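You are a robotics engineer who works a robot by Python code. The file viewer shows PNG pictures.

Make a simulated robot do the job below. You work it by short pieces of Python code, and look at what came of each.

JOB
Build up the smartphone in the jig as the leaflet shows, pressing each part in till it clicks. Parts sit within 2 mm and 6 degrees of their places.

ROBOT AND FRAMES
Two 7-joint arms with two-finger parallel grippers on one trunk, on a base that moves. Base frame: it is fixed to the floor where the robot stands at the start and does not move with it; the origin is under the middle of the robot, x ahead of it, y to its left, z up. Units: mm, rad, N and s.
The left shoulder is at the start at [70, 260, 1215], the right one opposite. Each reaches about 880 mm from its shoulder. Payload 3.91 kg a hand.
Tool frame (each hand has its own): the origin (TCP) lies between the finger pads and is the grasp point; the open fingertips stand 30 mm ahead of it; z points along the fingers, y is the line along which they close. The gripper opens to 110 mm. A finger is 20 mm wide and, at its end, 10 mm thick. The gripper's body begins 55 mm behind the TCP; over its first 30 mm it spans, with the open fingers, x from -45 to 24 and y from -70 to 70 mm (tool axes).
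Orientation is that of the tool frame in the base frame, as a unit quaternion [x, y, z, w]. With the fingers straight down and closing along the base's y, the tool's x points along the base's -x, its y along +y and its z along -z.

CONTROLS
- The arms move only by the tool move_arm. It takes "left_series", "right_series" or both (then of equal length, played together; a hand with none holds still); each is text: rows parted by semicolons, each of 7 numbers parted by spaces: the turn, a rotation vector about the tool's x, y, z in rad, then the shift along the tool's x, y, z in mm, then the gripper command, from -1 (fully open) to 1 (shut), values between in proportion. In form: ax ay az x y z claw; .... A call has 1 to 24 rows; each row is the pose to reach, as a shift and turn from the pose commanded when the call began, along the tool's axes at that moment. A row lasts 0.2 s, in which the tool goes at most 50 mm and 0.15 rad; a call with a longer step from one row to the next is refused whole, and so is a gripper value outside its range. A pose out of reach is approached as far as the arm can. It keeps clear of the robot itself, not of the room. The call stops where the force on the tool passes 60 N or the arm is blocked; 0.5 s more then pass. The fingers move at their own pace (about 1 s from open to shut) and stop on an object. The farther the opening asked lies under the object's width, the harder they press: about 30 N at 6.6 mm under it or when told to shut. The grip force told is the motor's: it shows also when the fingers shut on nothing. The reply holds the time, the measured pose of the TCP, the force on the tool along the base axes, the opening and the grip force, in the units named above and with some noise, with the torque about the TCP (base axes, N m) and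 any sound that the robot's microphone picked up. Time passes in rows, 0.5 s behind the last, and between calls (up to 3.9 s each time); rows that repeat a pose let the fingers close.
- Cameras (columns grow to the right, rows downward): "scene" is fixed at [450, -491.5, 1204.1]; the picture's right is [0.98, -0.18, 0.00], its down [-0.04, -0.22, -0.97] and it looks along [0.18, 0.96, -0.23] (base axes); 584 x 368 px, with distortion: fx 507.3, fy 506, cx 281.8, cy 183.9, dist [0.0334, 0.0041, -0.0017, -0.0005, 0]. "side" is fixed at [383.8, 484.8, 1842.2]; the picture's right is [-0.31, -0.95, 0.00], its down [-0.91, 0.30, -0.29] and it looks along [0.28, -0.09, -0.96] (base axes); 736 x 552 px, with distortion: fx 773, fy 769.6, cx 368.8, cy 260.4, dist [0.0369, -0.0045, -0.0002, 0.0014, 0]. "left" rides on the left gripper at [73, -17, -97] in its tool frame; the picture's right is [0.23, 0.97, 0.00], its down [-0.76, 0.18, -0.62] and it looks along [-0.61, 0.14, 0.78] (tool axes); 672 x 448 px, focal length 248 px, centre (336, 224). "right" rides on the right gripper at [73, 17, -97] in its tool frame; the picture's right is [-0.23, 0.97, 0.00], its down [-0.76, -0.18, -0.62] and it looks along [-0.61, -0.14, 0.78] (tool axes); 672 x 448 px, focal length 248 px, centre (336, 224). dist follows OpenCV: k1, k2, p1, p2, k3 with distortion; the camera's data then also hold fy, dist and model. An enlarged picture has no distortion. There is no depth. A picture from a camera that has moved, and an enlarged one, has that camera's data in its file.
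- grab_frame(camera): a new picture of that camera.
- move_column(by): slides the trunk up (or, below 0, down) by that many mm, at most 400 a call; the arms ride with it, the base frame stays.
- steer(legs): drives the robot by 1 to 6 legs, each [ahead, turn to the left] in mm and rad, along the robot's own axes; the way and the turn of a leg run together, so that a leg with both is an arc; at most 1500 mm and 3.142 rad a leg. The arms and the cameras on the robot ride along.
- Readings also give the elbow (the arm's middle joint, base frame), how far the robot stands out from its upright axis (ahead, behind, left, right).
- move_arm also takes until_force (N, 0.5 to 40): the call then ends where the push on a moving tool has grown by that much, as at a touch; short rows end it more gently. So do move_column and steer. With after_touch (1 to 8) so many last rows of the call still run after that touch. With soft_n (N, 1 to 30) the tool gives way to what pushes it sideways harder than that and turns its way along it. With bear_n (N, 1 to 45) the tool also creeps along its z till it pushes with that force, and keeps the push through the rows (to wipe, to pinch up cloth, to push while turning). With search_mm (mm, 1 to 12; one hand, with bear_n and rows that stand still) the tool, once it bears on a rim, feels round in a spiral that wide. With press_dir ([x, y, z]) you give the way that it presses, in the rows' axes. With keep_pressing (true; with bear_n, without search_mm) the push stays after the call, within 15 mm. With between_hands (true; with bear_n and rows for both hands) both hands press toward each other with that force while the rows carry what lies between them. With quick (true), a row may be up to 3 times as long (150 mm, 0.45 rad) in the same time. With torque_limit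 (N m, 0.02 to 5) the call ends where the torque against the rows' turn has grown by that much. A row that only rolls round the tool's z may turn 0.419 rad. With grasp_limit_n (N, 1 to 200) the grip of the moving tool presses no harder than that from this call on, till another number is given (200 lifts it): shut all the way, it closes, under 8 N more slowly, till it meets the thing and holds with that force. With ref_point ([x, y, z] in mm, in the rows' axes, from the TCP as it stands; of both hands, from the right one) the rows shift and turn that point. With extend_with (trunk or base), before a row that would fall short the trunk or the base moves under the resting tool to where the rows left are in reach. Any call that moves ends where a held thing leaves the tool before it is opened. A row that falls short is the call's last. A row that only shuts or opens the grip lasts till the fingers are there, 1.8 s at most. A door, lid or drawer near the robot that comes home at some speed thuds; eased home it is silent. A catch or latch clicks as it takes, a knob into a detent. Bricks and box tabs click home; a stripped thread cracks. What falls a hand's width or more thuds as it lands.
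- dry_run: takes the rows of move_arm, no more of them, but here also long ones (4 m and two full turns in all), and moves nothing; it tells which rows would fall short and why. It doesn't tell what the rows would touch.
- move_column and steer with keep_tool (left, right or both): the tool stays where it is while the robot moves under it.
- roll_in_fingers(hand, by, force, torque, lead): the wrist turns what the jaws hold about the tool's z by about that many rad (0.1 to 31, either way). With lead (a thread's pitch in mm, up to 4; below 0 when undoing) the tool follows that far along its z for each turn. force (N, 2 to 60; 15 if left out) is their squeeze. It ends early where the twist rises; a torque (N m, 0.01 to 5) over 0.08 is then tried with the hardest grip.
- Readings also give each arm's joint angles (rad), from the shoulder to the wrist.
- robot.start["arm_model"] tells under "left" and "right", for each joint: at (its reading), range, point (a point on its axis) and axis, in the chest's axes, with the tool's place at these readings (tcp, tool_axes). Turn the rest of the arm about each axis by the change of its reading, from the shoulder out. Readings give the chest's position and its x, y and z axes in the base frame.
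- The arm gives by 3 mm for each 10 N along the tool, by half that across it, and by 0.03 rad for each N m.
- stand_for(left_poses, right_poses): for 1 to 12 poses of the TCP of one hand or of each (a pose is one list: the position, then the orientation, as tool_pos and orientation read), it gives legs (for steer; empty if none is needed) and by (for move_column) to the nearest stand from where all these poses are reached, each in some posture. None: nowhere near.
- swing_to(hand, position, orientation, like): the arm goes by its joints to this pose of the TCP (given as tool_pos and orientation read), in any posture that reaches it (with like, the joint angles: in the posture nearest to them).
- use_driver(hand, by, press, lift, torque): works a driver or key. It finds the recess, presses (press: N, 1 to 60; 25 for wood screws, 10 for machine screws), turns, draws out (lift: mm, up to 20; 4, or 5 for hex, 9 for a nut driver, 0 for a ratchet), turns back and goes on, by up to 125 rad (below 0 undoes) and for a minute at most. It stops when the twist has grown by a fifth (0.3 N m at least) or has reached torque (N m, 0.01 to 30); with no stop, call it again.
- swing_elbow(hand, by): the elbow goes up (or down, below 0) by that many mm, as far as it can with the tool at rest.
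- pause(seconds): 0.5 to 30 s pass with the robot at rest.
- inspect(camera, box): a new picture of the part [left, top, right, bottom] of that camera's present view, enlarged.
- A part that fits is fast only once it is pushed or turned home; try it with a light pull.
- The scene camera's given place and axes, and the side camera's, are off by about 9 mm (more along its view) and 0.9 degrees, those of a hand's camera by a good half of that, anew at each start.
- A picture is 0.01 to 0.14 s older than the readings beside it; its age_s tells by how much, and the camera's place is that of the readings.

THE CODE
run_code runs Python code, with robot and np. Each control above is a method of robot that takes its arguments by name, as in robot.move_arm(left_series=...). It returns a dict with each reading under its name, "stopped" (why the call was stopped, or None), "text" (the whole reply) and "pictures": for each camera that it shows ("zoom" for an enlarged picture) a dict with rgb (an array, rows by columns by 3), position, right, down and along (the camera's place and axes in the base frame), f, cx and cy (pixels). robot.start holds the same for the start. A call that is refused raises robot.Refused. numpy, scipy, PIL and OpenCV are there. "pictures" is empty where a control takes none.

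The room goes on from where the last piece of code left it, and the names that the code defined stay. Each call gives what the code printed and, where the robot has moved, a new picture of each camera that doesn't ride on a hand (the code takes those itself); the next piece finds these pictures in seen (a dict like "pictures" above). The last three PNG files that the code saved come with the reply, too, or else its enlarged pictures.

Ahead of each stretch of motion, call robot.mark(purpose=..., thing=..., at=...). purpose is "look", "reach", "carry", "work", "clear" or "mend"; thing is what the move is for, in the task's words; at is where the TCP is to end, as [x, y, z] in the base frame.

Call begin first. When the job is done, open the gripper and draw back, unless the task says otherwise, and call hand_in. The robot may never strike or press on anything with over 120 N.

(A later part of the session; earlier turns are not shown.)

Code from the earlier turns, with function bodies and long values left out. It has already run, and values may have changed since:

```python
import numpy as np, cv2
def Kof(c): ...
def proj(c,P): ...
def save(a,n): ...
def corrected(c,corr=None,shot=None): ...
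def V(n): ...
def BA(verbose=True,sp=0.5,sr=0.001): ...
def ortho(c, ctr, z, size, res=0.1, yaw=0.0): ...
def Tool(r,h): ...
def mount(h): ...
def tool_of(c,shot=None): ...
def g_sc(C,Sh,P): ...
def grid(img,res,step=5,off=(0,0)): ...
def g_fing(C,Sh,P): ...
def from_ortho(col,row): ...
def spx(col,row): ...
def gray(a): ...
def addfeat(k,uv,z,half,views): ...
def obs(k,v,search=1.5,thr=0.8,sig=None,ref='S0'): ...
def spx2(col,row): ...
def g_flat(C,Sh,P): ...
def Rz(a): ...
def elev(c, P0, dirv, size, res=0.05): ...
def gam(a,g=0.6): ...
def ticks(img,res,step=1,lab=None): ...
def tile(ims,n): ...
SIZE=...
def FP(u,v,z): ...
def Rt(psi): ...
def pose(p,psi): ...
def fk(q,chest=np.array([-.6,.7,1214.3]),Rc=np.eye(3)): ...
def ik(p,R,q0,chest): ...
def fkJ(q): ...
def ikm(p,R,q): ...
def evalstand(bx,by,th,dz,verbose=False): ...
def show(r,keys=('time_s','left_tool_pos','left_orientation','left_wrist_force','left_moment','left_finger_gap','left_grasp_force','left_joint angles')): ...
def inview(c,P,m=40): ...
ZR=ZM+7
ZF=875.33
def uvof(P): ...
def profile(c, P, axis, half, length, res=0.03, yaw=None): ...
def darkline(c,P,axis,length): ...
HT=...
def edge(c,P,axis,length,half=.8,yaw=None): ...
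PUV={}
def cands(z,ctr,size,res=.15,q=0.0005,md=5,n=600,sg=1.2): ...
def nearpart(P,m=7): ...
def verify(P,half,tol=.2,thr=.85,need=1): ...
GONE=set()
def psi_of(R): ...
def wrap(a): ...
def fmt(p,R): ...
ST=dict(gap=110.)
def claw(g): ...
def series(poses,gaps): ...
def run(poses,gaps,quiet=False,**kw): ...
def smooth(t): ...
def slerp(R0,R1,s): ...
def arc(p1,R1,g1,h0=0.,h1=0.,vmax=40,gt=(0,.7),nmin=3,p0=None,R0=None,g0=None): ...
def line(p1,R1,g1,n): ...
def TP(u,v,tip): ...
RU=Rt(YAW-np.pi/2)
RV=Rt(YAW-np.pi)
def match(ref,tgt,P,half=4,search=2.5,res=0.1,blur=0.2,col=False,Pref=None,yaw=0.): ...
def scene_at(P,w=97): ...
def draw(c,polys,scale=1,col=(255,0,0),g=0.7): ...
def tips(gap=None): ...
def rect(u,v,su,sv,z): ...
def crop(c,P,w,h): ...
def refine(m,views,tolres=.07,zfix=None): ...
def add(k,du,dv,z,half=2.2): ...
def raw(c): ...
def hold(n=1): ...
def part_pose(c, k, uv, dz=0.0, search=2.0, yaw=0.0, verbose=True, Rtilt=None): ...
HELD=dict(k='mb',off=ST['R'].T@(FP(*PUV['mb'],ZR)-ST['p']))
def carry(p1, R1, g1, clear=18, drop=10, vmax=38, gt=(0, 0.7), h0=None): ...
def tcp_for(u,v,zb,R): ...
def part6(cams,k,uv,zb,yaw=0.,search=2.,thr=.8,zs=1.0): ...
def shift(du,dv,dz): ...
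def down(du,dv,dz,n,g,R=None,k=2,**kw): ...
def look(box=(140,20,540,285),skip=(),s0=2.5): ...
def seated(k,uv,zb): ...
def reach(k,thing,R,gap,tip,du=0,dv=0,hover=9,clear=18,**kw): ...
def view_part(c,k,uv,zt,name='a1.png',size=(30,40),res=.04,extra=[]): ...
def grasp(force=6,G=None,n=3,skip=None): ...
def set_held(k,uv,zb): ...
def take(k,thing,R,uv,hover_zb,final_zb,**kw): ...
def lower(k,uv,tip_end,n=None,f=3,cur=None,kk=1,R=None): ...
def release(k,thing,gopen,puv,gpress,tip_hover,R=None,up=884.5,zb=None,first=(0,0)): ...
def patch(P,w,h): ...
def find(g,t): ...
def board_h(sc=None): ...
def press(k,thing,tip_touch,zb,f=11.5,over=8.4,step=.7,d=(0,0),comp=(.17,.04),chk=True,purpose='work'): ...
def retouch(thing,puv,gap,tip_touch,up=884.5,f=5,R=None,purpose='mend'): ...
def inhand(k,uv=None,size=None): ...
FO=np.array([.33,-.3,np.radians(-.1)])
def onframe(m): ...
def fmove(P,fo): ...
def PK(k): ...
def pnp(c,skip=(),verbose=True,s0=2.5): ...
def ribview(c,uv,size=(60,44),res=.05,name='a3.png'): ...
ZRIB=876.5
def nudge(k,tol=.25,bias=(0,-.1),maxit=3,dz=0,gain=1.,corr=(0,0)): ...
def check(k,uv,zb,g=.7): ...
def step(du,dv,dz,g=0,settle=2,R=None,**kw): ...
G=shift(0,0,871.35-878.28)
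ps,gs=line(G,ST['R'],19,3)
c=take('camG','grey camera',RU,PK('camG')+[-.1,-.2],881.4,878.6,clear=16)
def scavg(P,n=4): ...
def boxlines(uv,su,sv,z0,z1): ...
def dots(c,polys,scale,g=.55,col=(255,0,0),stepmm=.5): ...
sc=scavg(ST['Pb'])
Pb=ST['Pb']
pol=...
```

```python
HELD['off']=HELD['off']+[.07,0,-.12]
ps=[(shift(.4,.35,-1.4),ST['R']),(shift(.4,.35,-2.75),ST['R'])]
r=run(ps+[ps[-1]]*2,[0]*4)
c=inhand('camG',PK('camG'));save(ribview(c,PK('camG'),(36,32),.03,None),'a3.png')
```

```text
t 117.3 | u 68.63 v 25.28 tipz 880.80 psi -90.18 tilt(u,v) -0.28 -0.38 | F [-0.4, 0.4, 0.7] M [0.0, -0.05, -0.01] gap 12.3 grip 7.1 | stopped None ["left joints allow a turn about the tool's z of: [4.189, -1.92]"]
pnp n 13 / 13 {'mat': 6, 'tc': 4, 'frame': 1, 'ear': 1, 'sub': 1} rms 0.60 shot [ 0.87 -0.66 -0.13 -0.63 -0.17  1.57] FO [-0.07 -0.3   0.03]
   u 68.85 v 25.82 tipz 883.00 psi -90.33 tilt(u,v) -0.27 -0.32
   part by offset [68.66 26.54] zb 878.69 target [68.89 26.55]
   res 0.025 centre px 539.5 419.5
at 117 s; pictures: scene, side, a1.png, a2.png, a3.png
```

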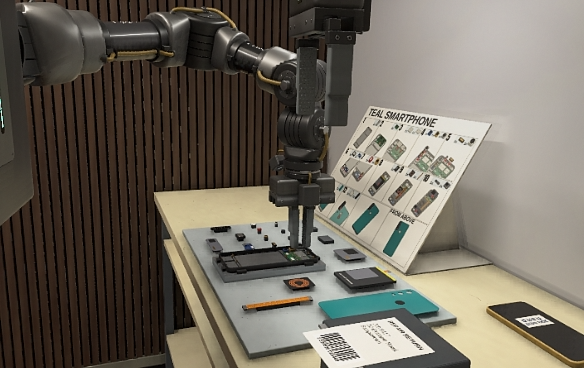

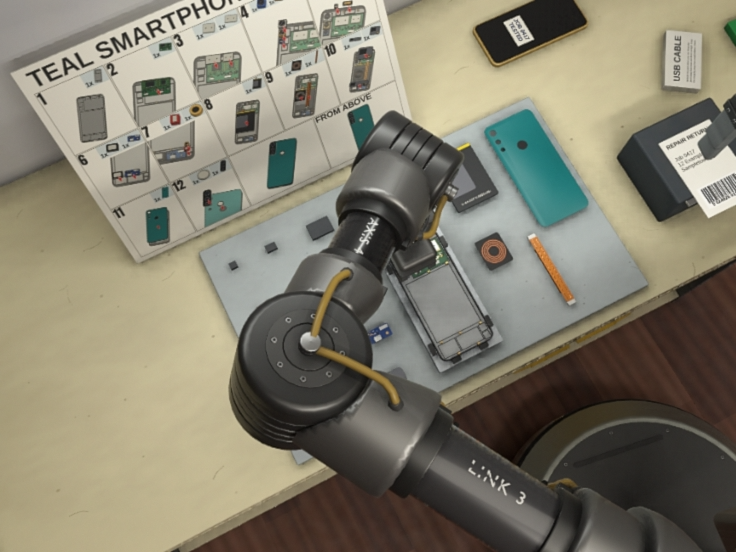

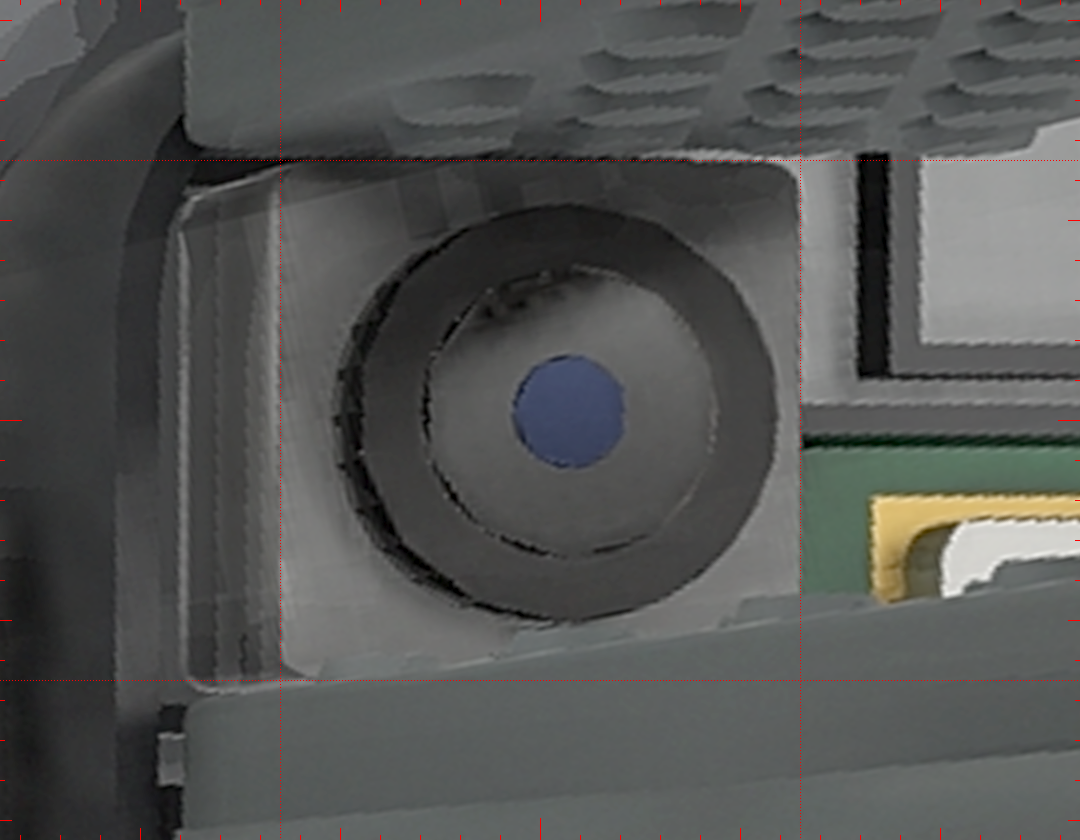

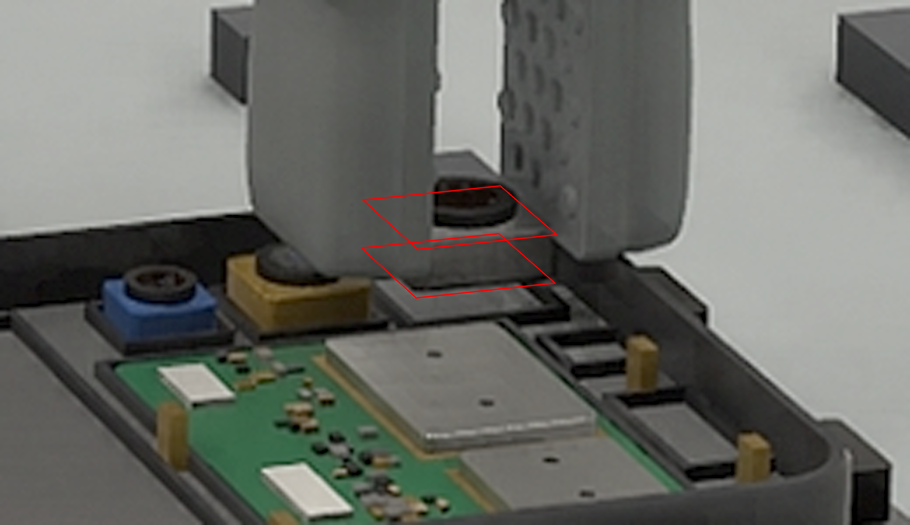

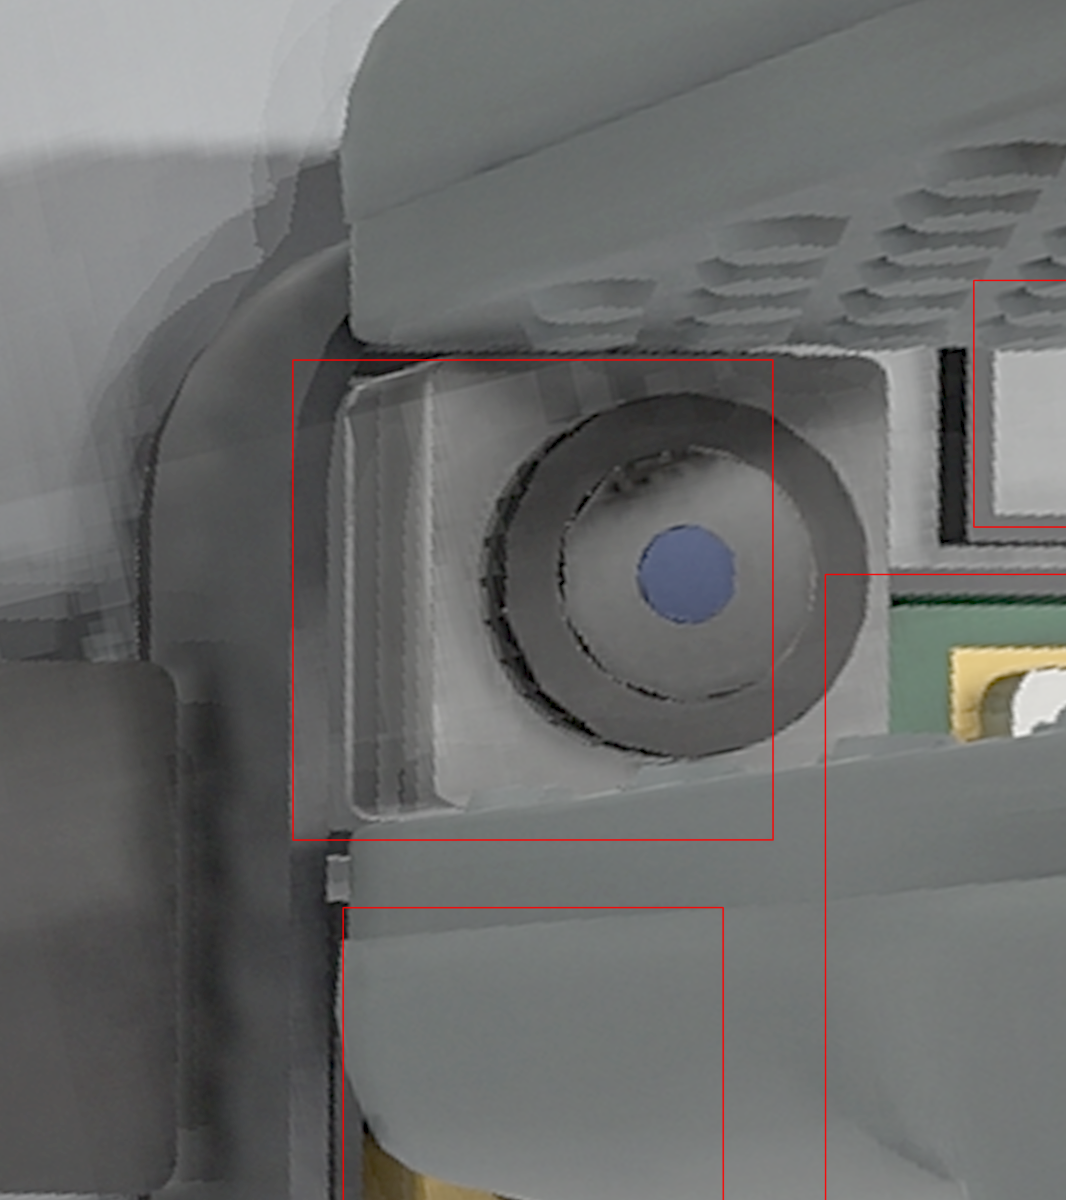

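```python
r=step(.2,0,0)
c=inhand('camG',PK('camG'));save(ribview(c,PK('camG'),(36,32),.03,None),'a3.png')
```

```text
t 118.0 | u 68.74 v 25.36 tipz 880.80 psi -90.34 tilt(u,v) -0.35 -0.30 | F [0.0, 0.7, 0.5] M [0.02, 0.0, 0.02] gap 12.3 grip 6.8 | stopped None ["left joints allow a turn about the tool's z of: [4.189, -1.92]"]
pnp n 13 / 13 {'mat': 6, 'tc': 4, 'frame': 1, 'ear': 1, 'sub': 1} rms 0.58 shot [ 0.91 -0.6  -0.07 -0.58 -0.24  1.58] FO [-0.07 -0.3   0.03]
   u 68.98 v 25.81 tipz 882.92 psi -90.34 tilt(u,v) -0.28 -0.33
   part by offset [68.78 26.52] zb 878.60 target [68.89 26.55]
   res 0.025 centre px 539.5 419.5
at 118 s; pictures: scene, side, a1.png, a2.png, a3.png
```

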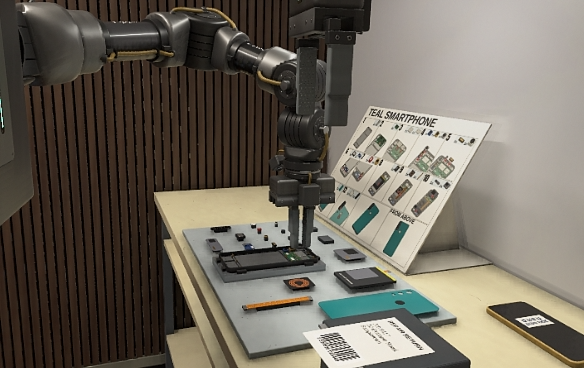

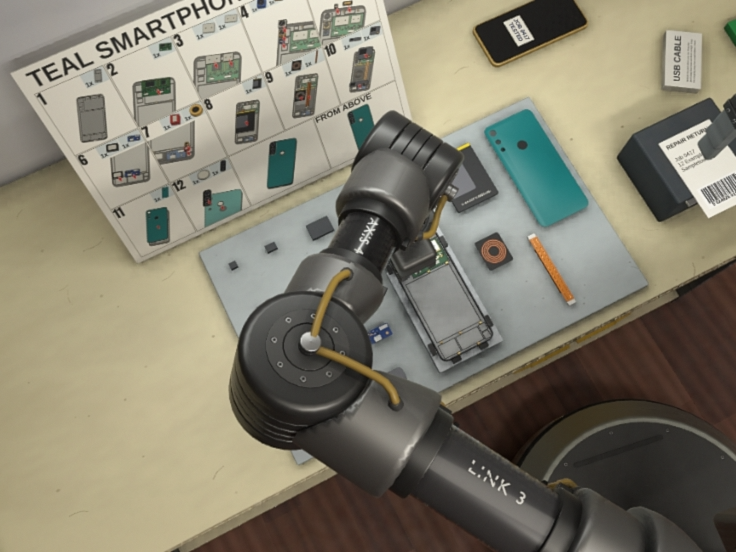

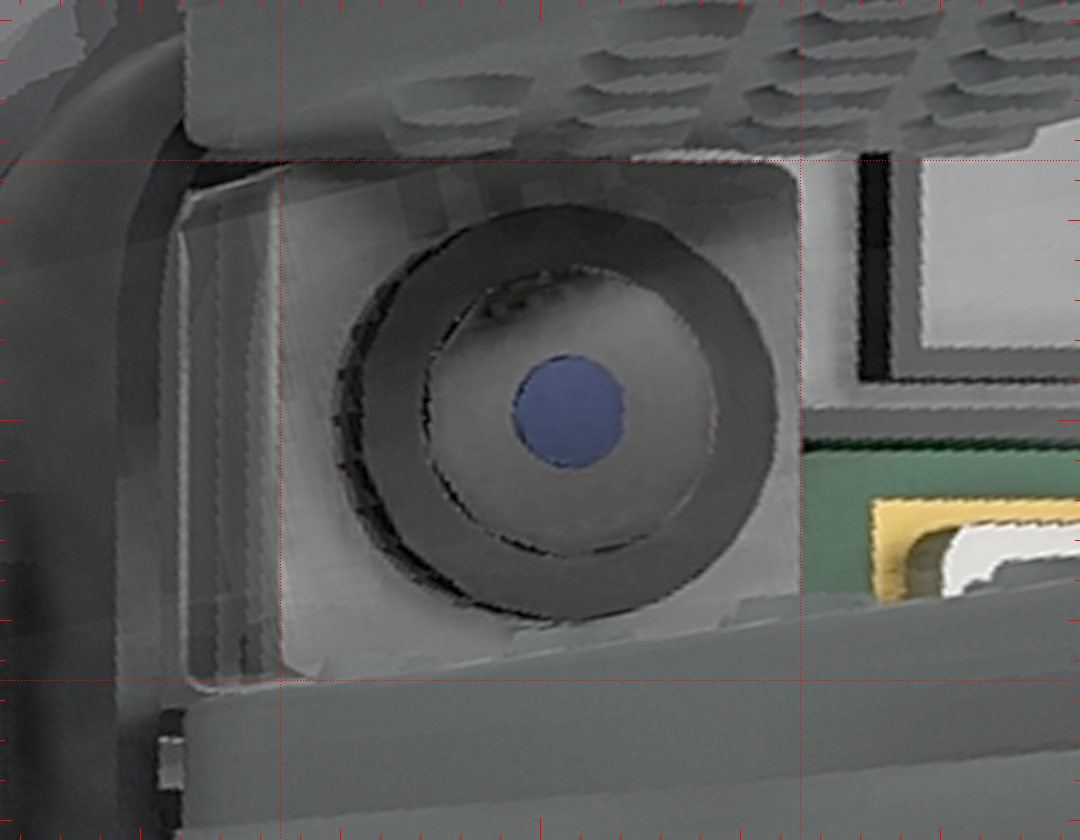

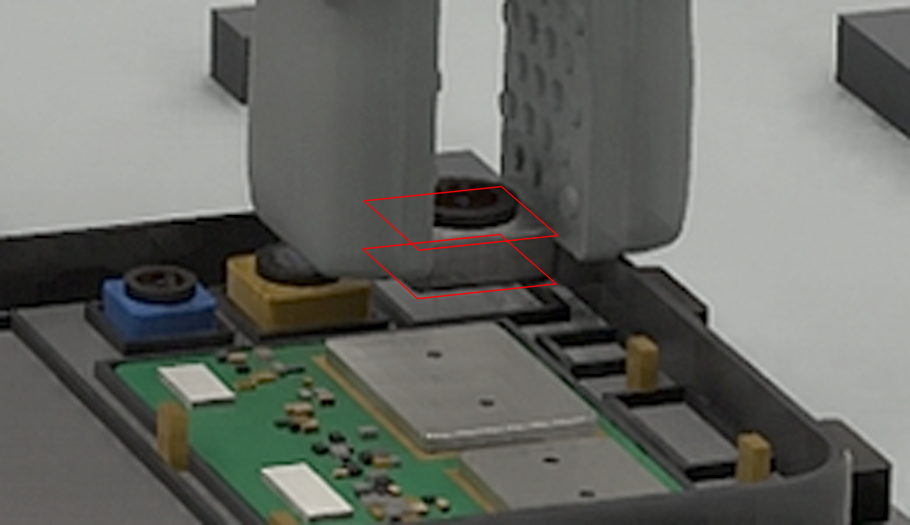

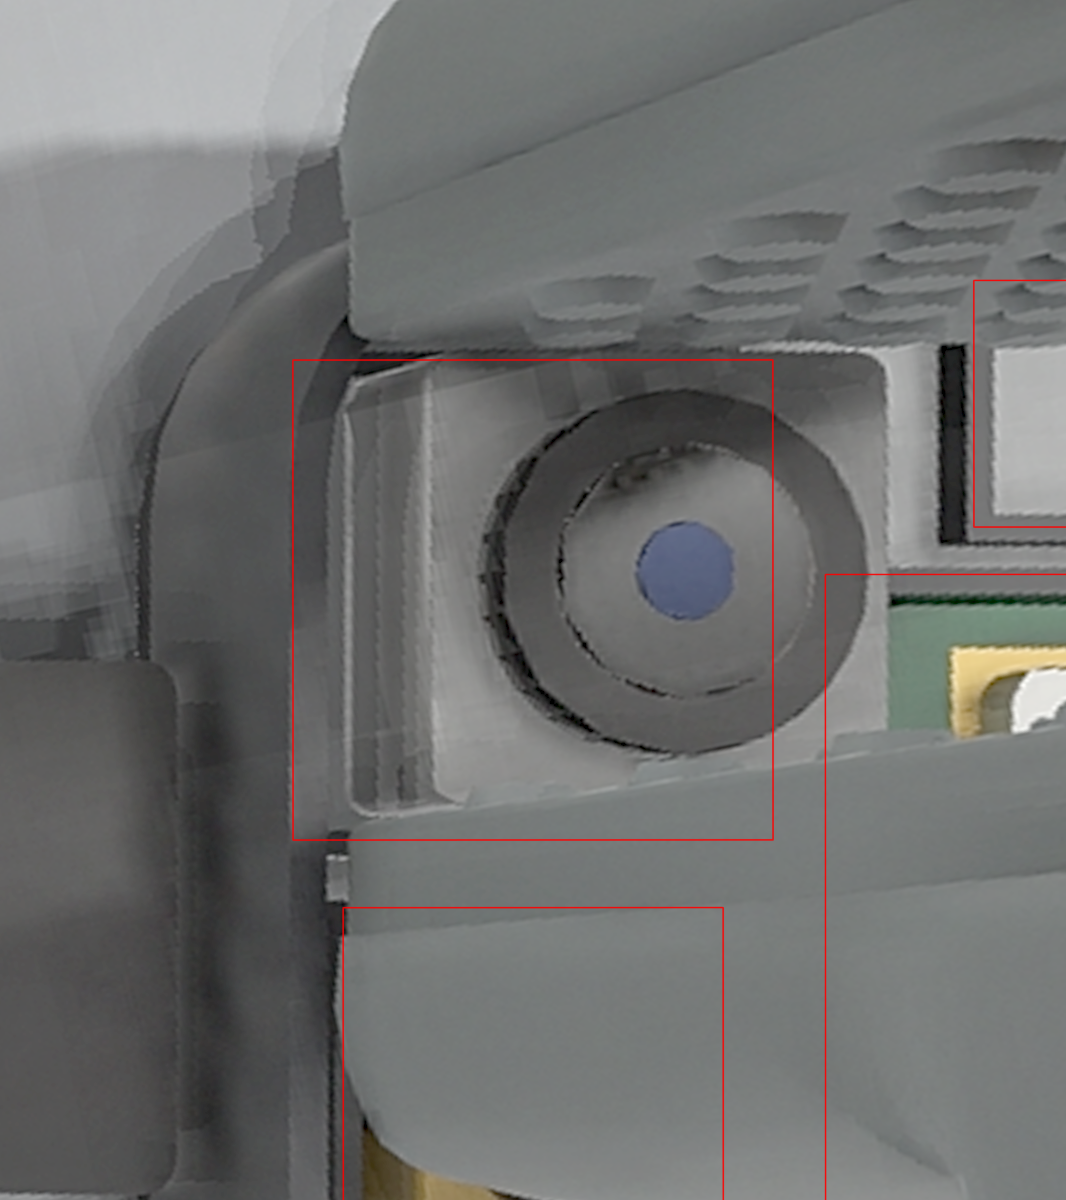

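```python
robot.mark(purpose='clear',thing='grey camera',at=[float(x) for x in ST['p']+[0,0,2]])
r=run(hold(1),[16.5],grasp_limit_n=8)
c=check('camG',None,ZF+.8)
```

```text
t 118.7 | u 68.76 v 25.46 tipz 880.80 psi -90.18 tilt(u,v) -0.35 -0.30 | F [-1.1, 0.0, 0.9] M [0.0, -0.01, 0.02] gap 16.4 grip 0.0 | stopped None ["left joints allow a turn about the tool's z of: [4.189, -1.92]"]
pnp n 14 / 15 {'mat': 6, 'tc': 4, 'frame': 1, 'jig': 1, 'ear': 1, 'sub': 1} rms 0.57 shot [ 1.03 -0.7  -0.11 -0.64 -0.22  1.62] FO [-0.07 -0.3   0.03]
   u 69.03 v 25.93 tipz 882.96 psi -90.33 tilt(u,v) -0.29 -0.32
at 119 s; pictures: scene, side, a1.png, a2.png
```

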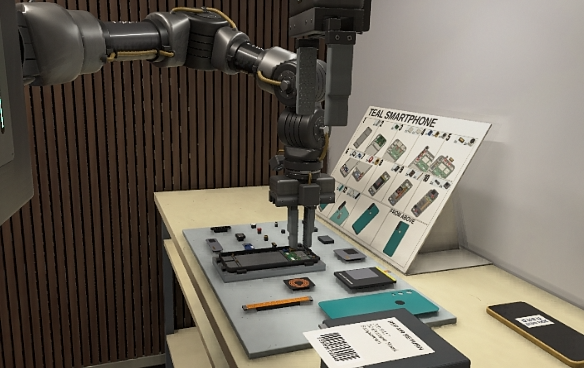

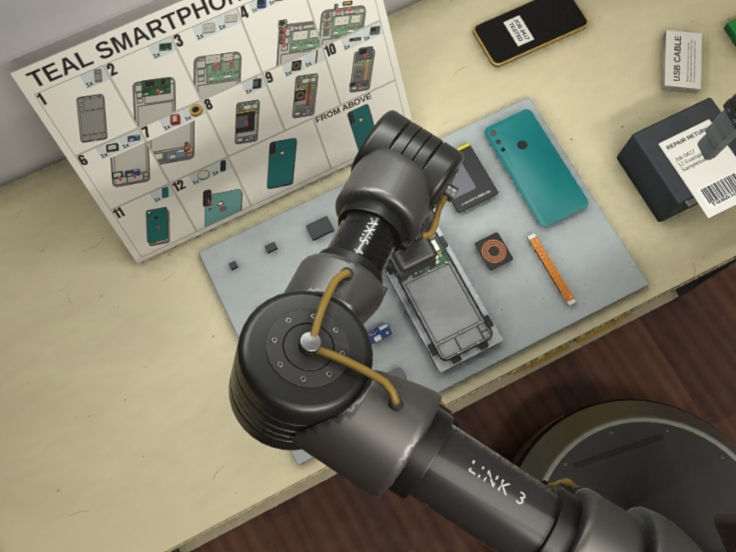

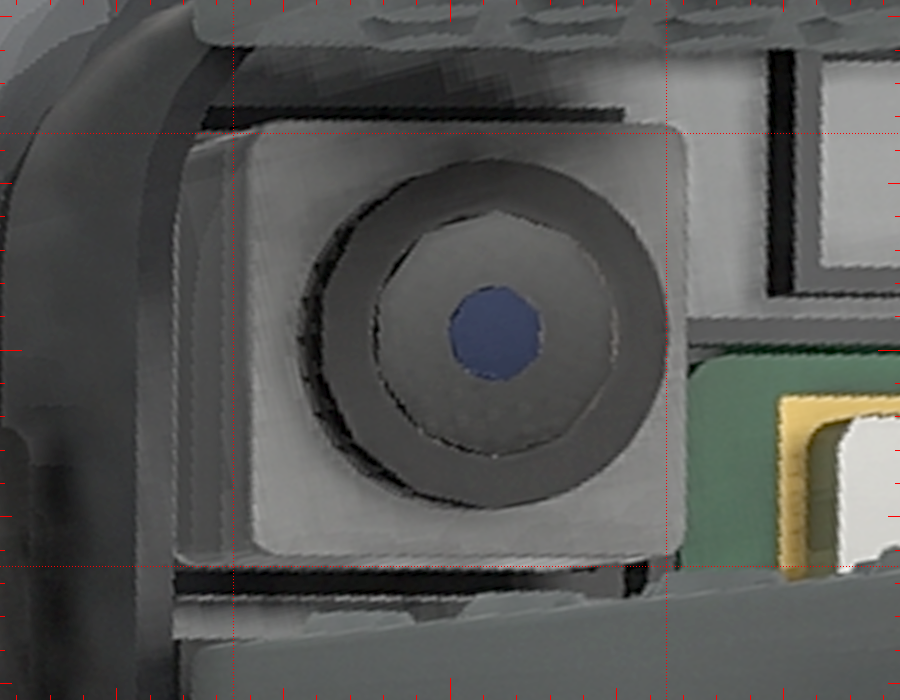

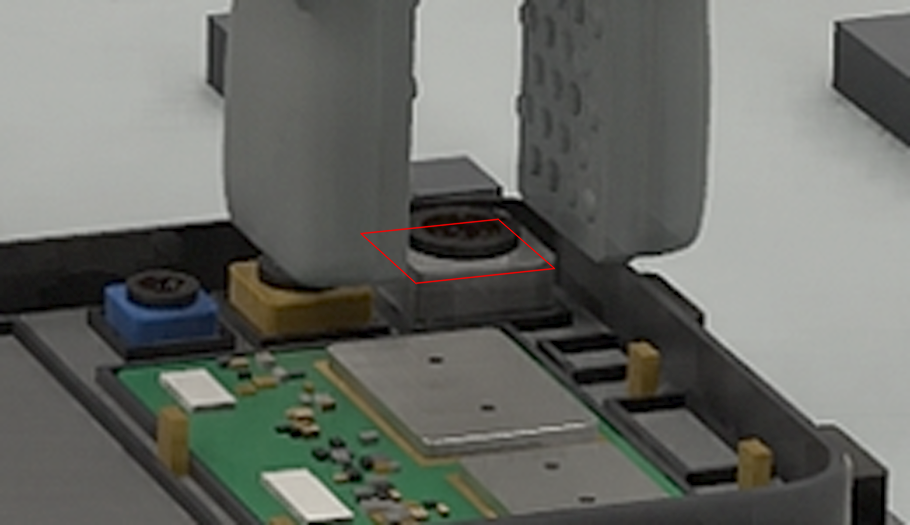

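```python
uv=PK('camG')+[.27,-.23];Pb=FP(*uv,ZF+1.4)
sc=scavg(Pb)
pol=boxlines(uv,13,13,Pb[2],Pb[2]+4.45)+[rect(*PK('camY'),10,10,ZF+4),rect(*PK('camG'),15.2,15.2,ZRIB),rect(*PK('camF'),8.2,8.2,ZRIB),rect(*PK('shB'),16,24,878.1)]
save(dots(crop(sc,Pb+[0,0,1],150,100),pol,8),'a2.png')
pol=boxlines(uv,13,13,Pb[2],Pb[2]+4.45)+[rect(*PK('camG'),15.2,15.2,ZRIB),rect(*PK('camG'),13.6,13.6,ZRIB),rect(*PK('camF'),8.2,8.2,ZRIB),rect(*PK('camF'),6.6,6.6,ZRIB)]
save(dots(crop(c,Pb+[0,0,3],260,260),pol,4.5,g=.5),'a1.png')
```

```text
at 119 s; pictures: a2.png, a1.png
```

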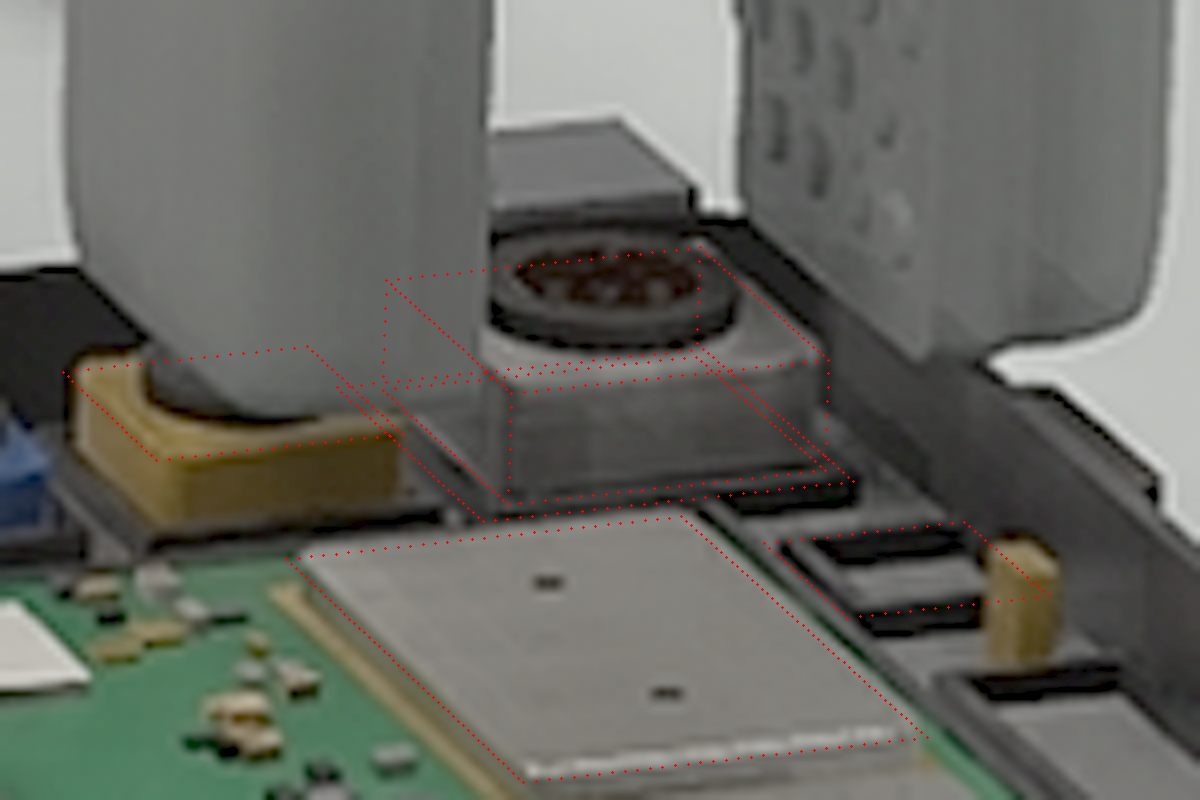

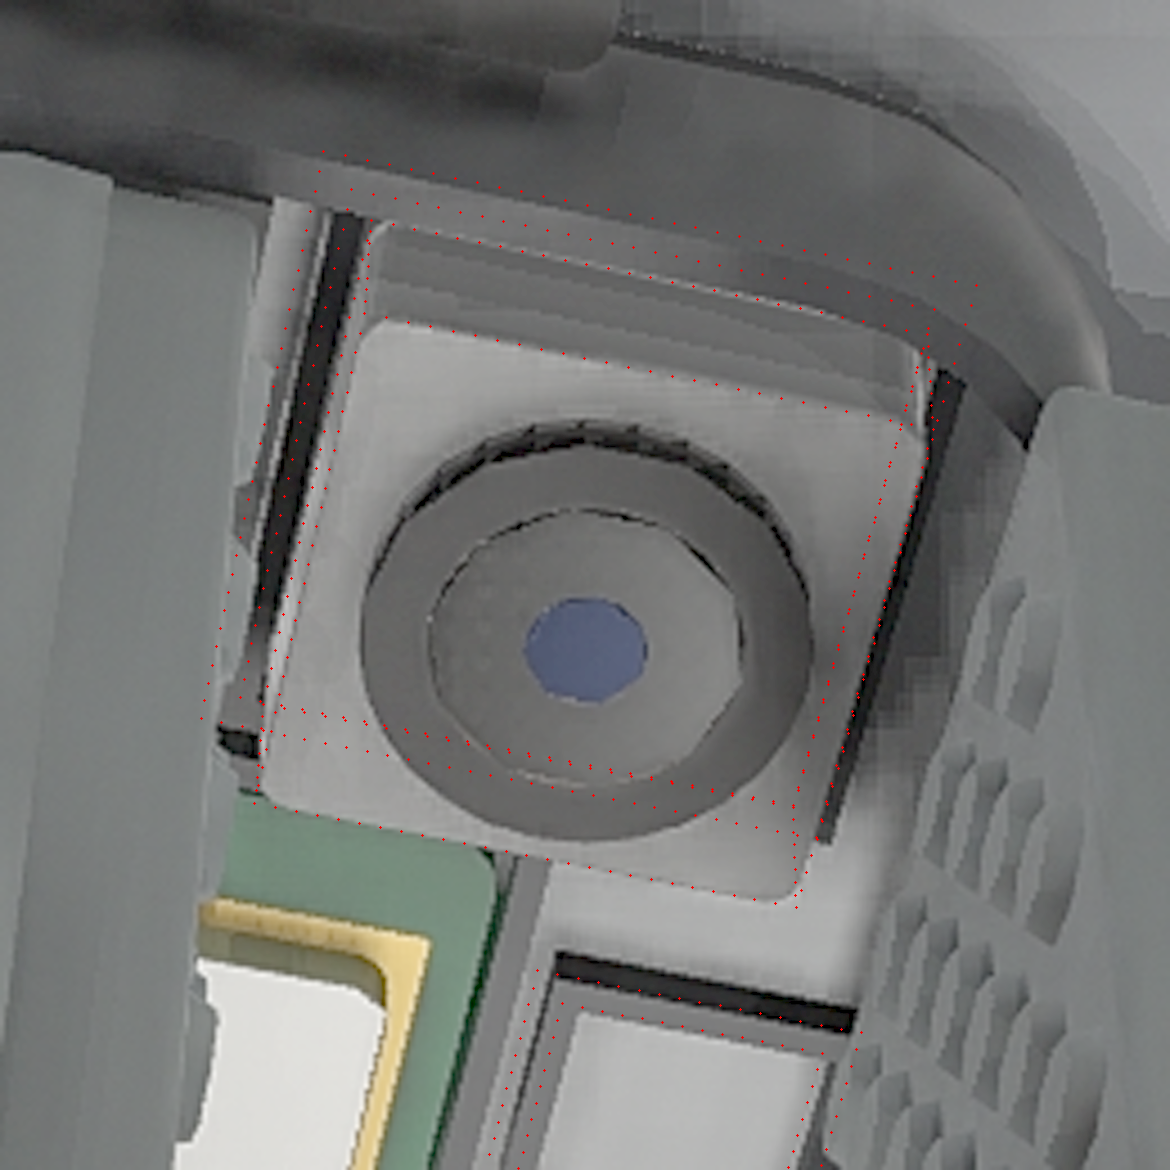

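```python
FO[0]+=.24
R0=ST['R'];G=TP(67.3,22.8,885.3)
robot.mark(purpose='work',thing='grey camera',at=[float(x) for x in TP(67.3,22.6,882.3)])
p1=shift(-.3,-.8,2.2)
r=run([(p1,R0),(G,R0),(G,R0)],[16.5,14,1.0],grasp_limit_n=200);c=look()
d=np.array([67.2,22.6])-uvof(ST['p']);print(d)
c=press('camG','grey camera',883.7,ZF,f=9,over=7.5,d=d,comp=(.12,.04))
```

```text
t 119.9 | u 67.59 v 25.14 tipz 882.50 psi -90.18 tilt(u,v) -0.35 -0.30 | F [0.9, -0.1, -0.5] M [-0.03, 0.05, -0.02] gap 0.1 grip 23.2 | stopped None ["left joints allow a turn about the tool's z of: [4.189, -1.92]"]
pnp n 12 / 13 {'mat': 6, 'tc': 4, 'ear': 1, 'sub': 1} rms 0.63 shot [-0.51  1.25 -0.95 -0.74  0.4   0.86] FO [ 0.17 -0.3   0.03]
   u 67.56 v 23.67 tipz 884.42 psi -90.28 tilt(u,v) -0.27 -0.34
[-0.36 -1.07]
t 122.1 | u 68.87 v 23.01 tipz 880.80 psi -90.34 tilt(u,v) -0.03 -0.32 | F [1.1, 0.8, 2.4] M [0.03, -0.03, -0.02] gap 0.1 grip 23.7 | stopped stopped in row 8 (left hand): the force on the tool changed by as much as was asked; the commanded pose now lies on the row's line, as far along as the tool got ["left joints allow a turn about the tool's z of: [4.189, -1.92]", 'heard: snap', "stopped in row 8 (left hand): the force on the tool changed by as much as was asked; the commanded pose now lies on the row's line, as far along as the tool got"]
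HEARD ['heard: snap'] 10 rows
pnp n 12 / 13 {'mat': 6, 'tc': 4, 'ear': 1, 'sub': 1} rms 0.60 shot [-0.64 -0.84  0.91 -1.06 -0.35  1.39] FO [ 0.17 -0.3   0.03]
   u 68.73 v 22.24 tipz 882.68 psi -90.30 tilt(u,v) -0.17 -0.27
at 122 s; pictures: scene, side, a1.png, a2.png
```

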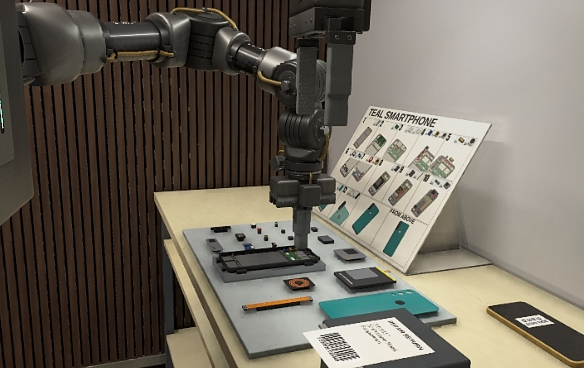

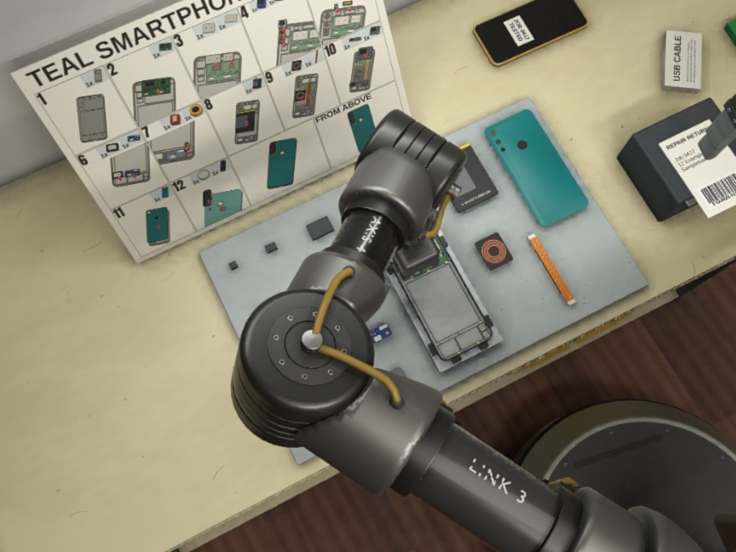

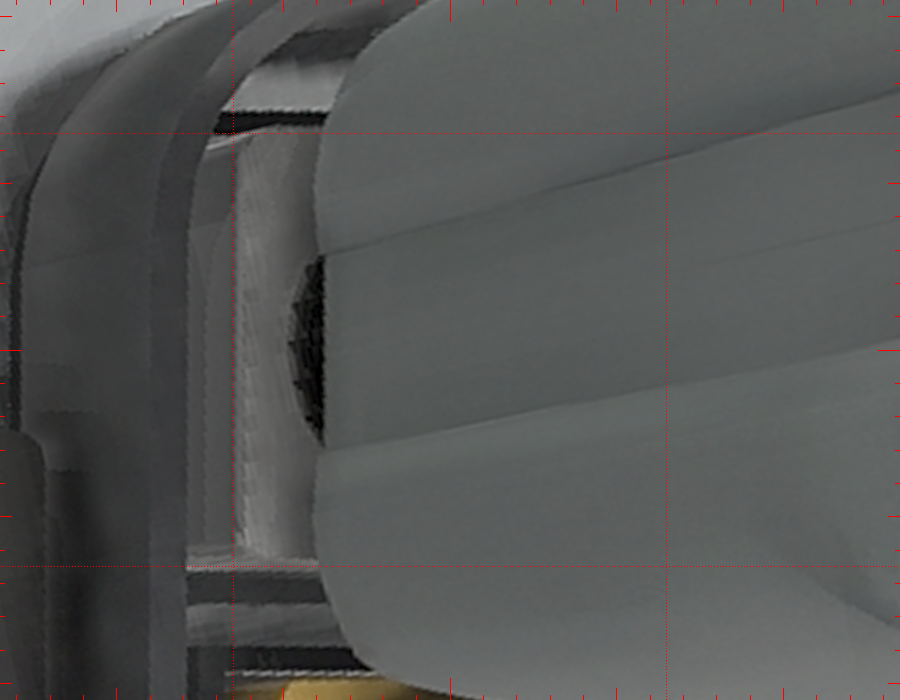

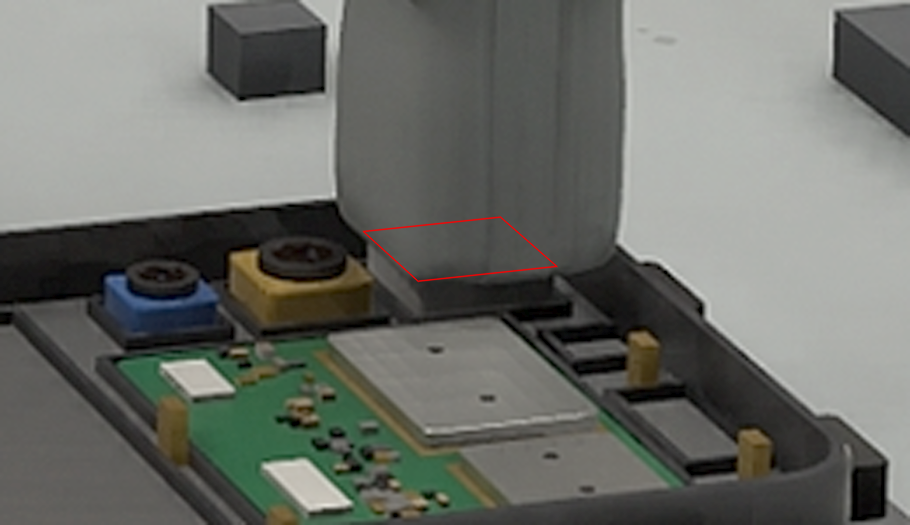

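```python
c=reach('ear','earpiece',RV,22,ZR+2.9,du=-5.5,hover=7,clear=16)
save(view_part(c,'ear',PUV['ear'],ZR+HT['ear'],None,(30,36),.04),'a1.png')
sc=scene_at(FP(*PK('camG'),ZF+3));save(draw(crop(sc,FP(*PK('camG'),ZF+3),260,150),[rect(*PK('camG'),*SIZE['camG'],ZF+HT['camG'])],3.5),'a2.png')
save(gam(c['rgb'],.7)[::2,::2].copy(),'a3.png')
```

```text
t 126.0 | u 31.88 v 85.45 tipz 874.30 psi -179.81 tilt(u,v) 0.02 0.23 | F [-0.3, 0.6, 0.4] M [0.02, -0.02, -0.01] gap 21.3 grip 0.0 | stopped None ["left joints allow a turn about the tool's z of: [2.443, -3.491]"]
pnp n 28 / 31 {'mat': 17, 'spk': 4, 'motor': 1, 'ear': 1, 'sub': 1, 'shB_in': 2, 'shS_in': 2} rms 0.81 shot [ 0.72 -0.16  0.98  0.5  -0.52  1.59] FO [ 0.01 -0.3  -0.02]
   u 32.53 v 83.91 tipz 876.32 psi -179.78 tilt(u,v) 0.08 0.23
   want u 33.40 v 84.73 tipz 870.32 psi -180.00 tilt(u,v) 0.00 0.00
at 126 s; pictures: scene, side, a1.png, a2.png, a3.png
```

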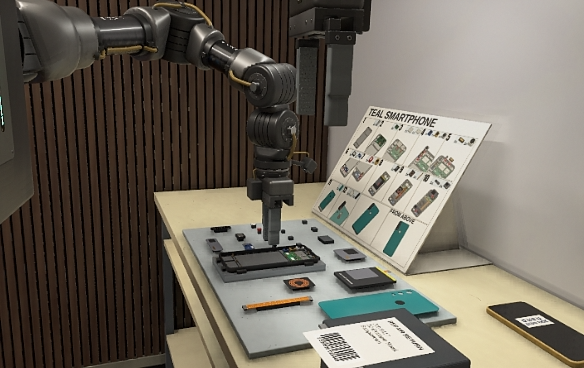

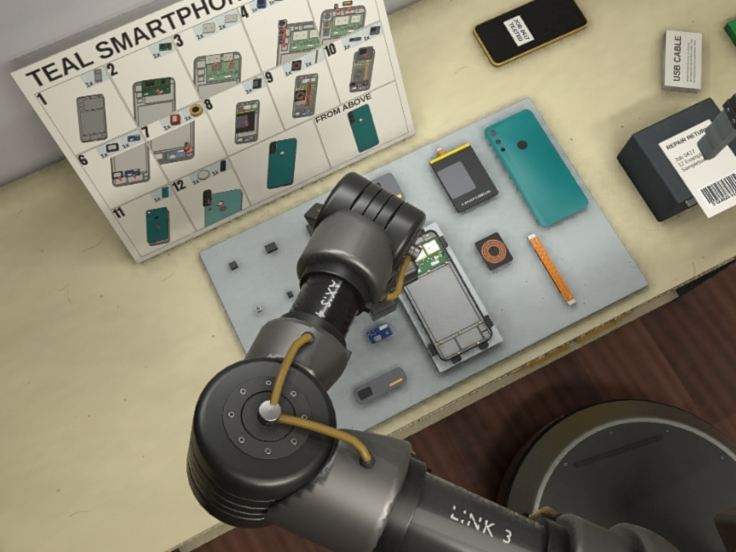

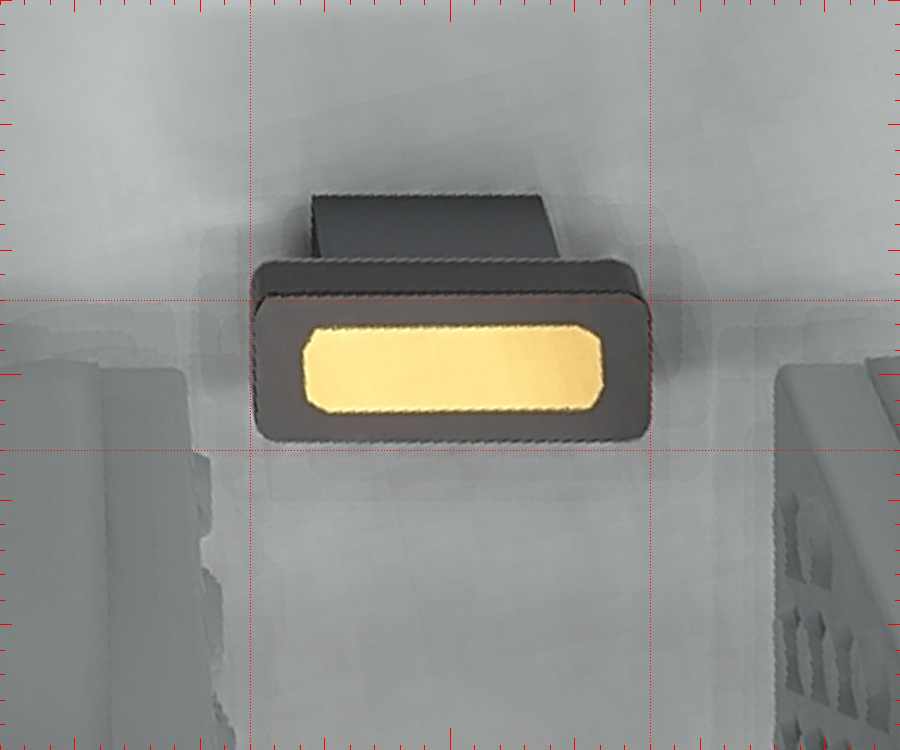

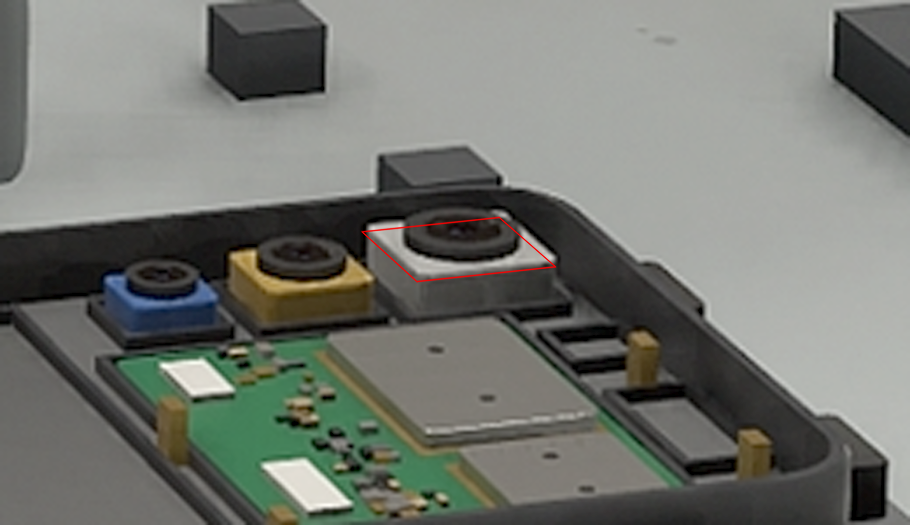

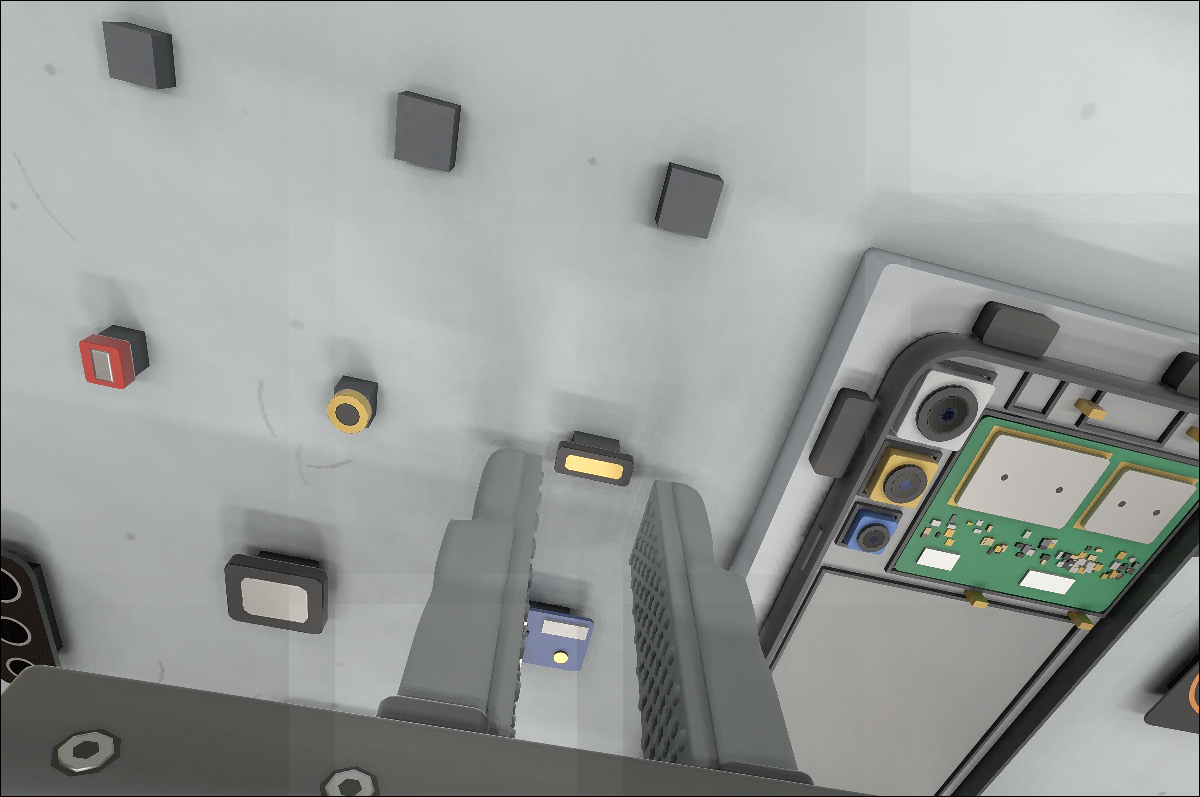

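```python
HT['ear']=2.9;PUV['ear']=(39.08,84.68)
G=shift(.8,.6,870.0-876.32)
ps,gs=line(G,ST['R'],22,3);r=run(ps+[ps[-1]],gs+[22]);c=look()
save(view_part(c,'ear',PUV['ear'],ZR+HT['ear'],None,(30,36),.04),'a1.png')
```

```text
t 126.9 | u 33.26 v 85.23 tipz 870.10 psi -179.81 tilt(u,v) 0.02 0.23 | F [-0.3, -0.7, -0.6] M [-0.01, 0.0, 0.03] gap 21.3 grip 0.0 | stopped None ["left joints allow a turn about the tool's z of: [2.443, -3.491]"]
pnp n 27 / 30 {'mat': 16, 'spk': 4, 'motor': 1, 'ear': 1, 'sub': 1, 'shB_in': 2, 'shS_in': 2} rms 0.78 shot [ 0.85  0.11  0.02 -1.41 -0.27  1.17] FO [-0.07 -0.33 -0.07]
   u 33.29 v 84.66 tipz 871.00 psi -179.79 tilt(u,v) 0.16 0.21
at 127 s; pictures: scene, side, a1.png
```

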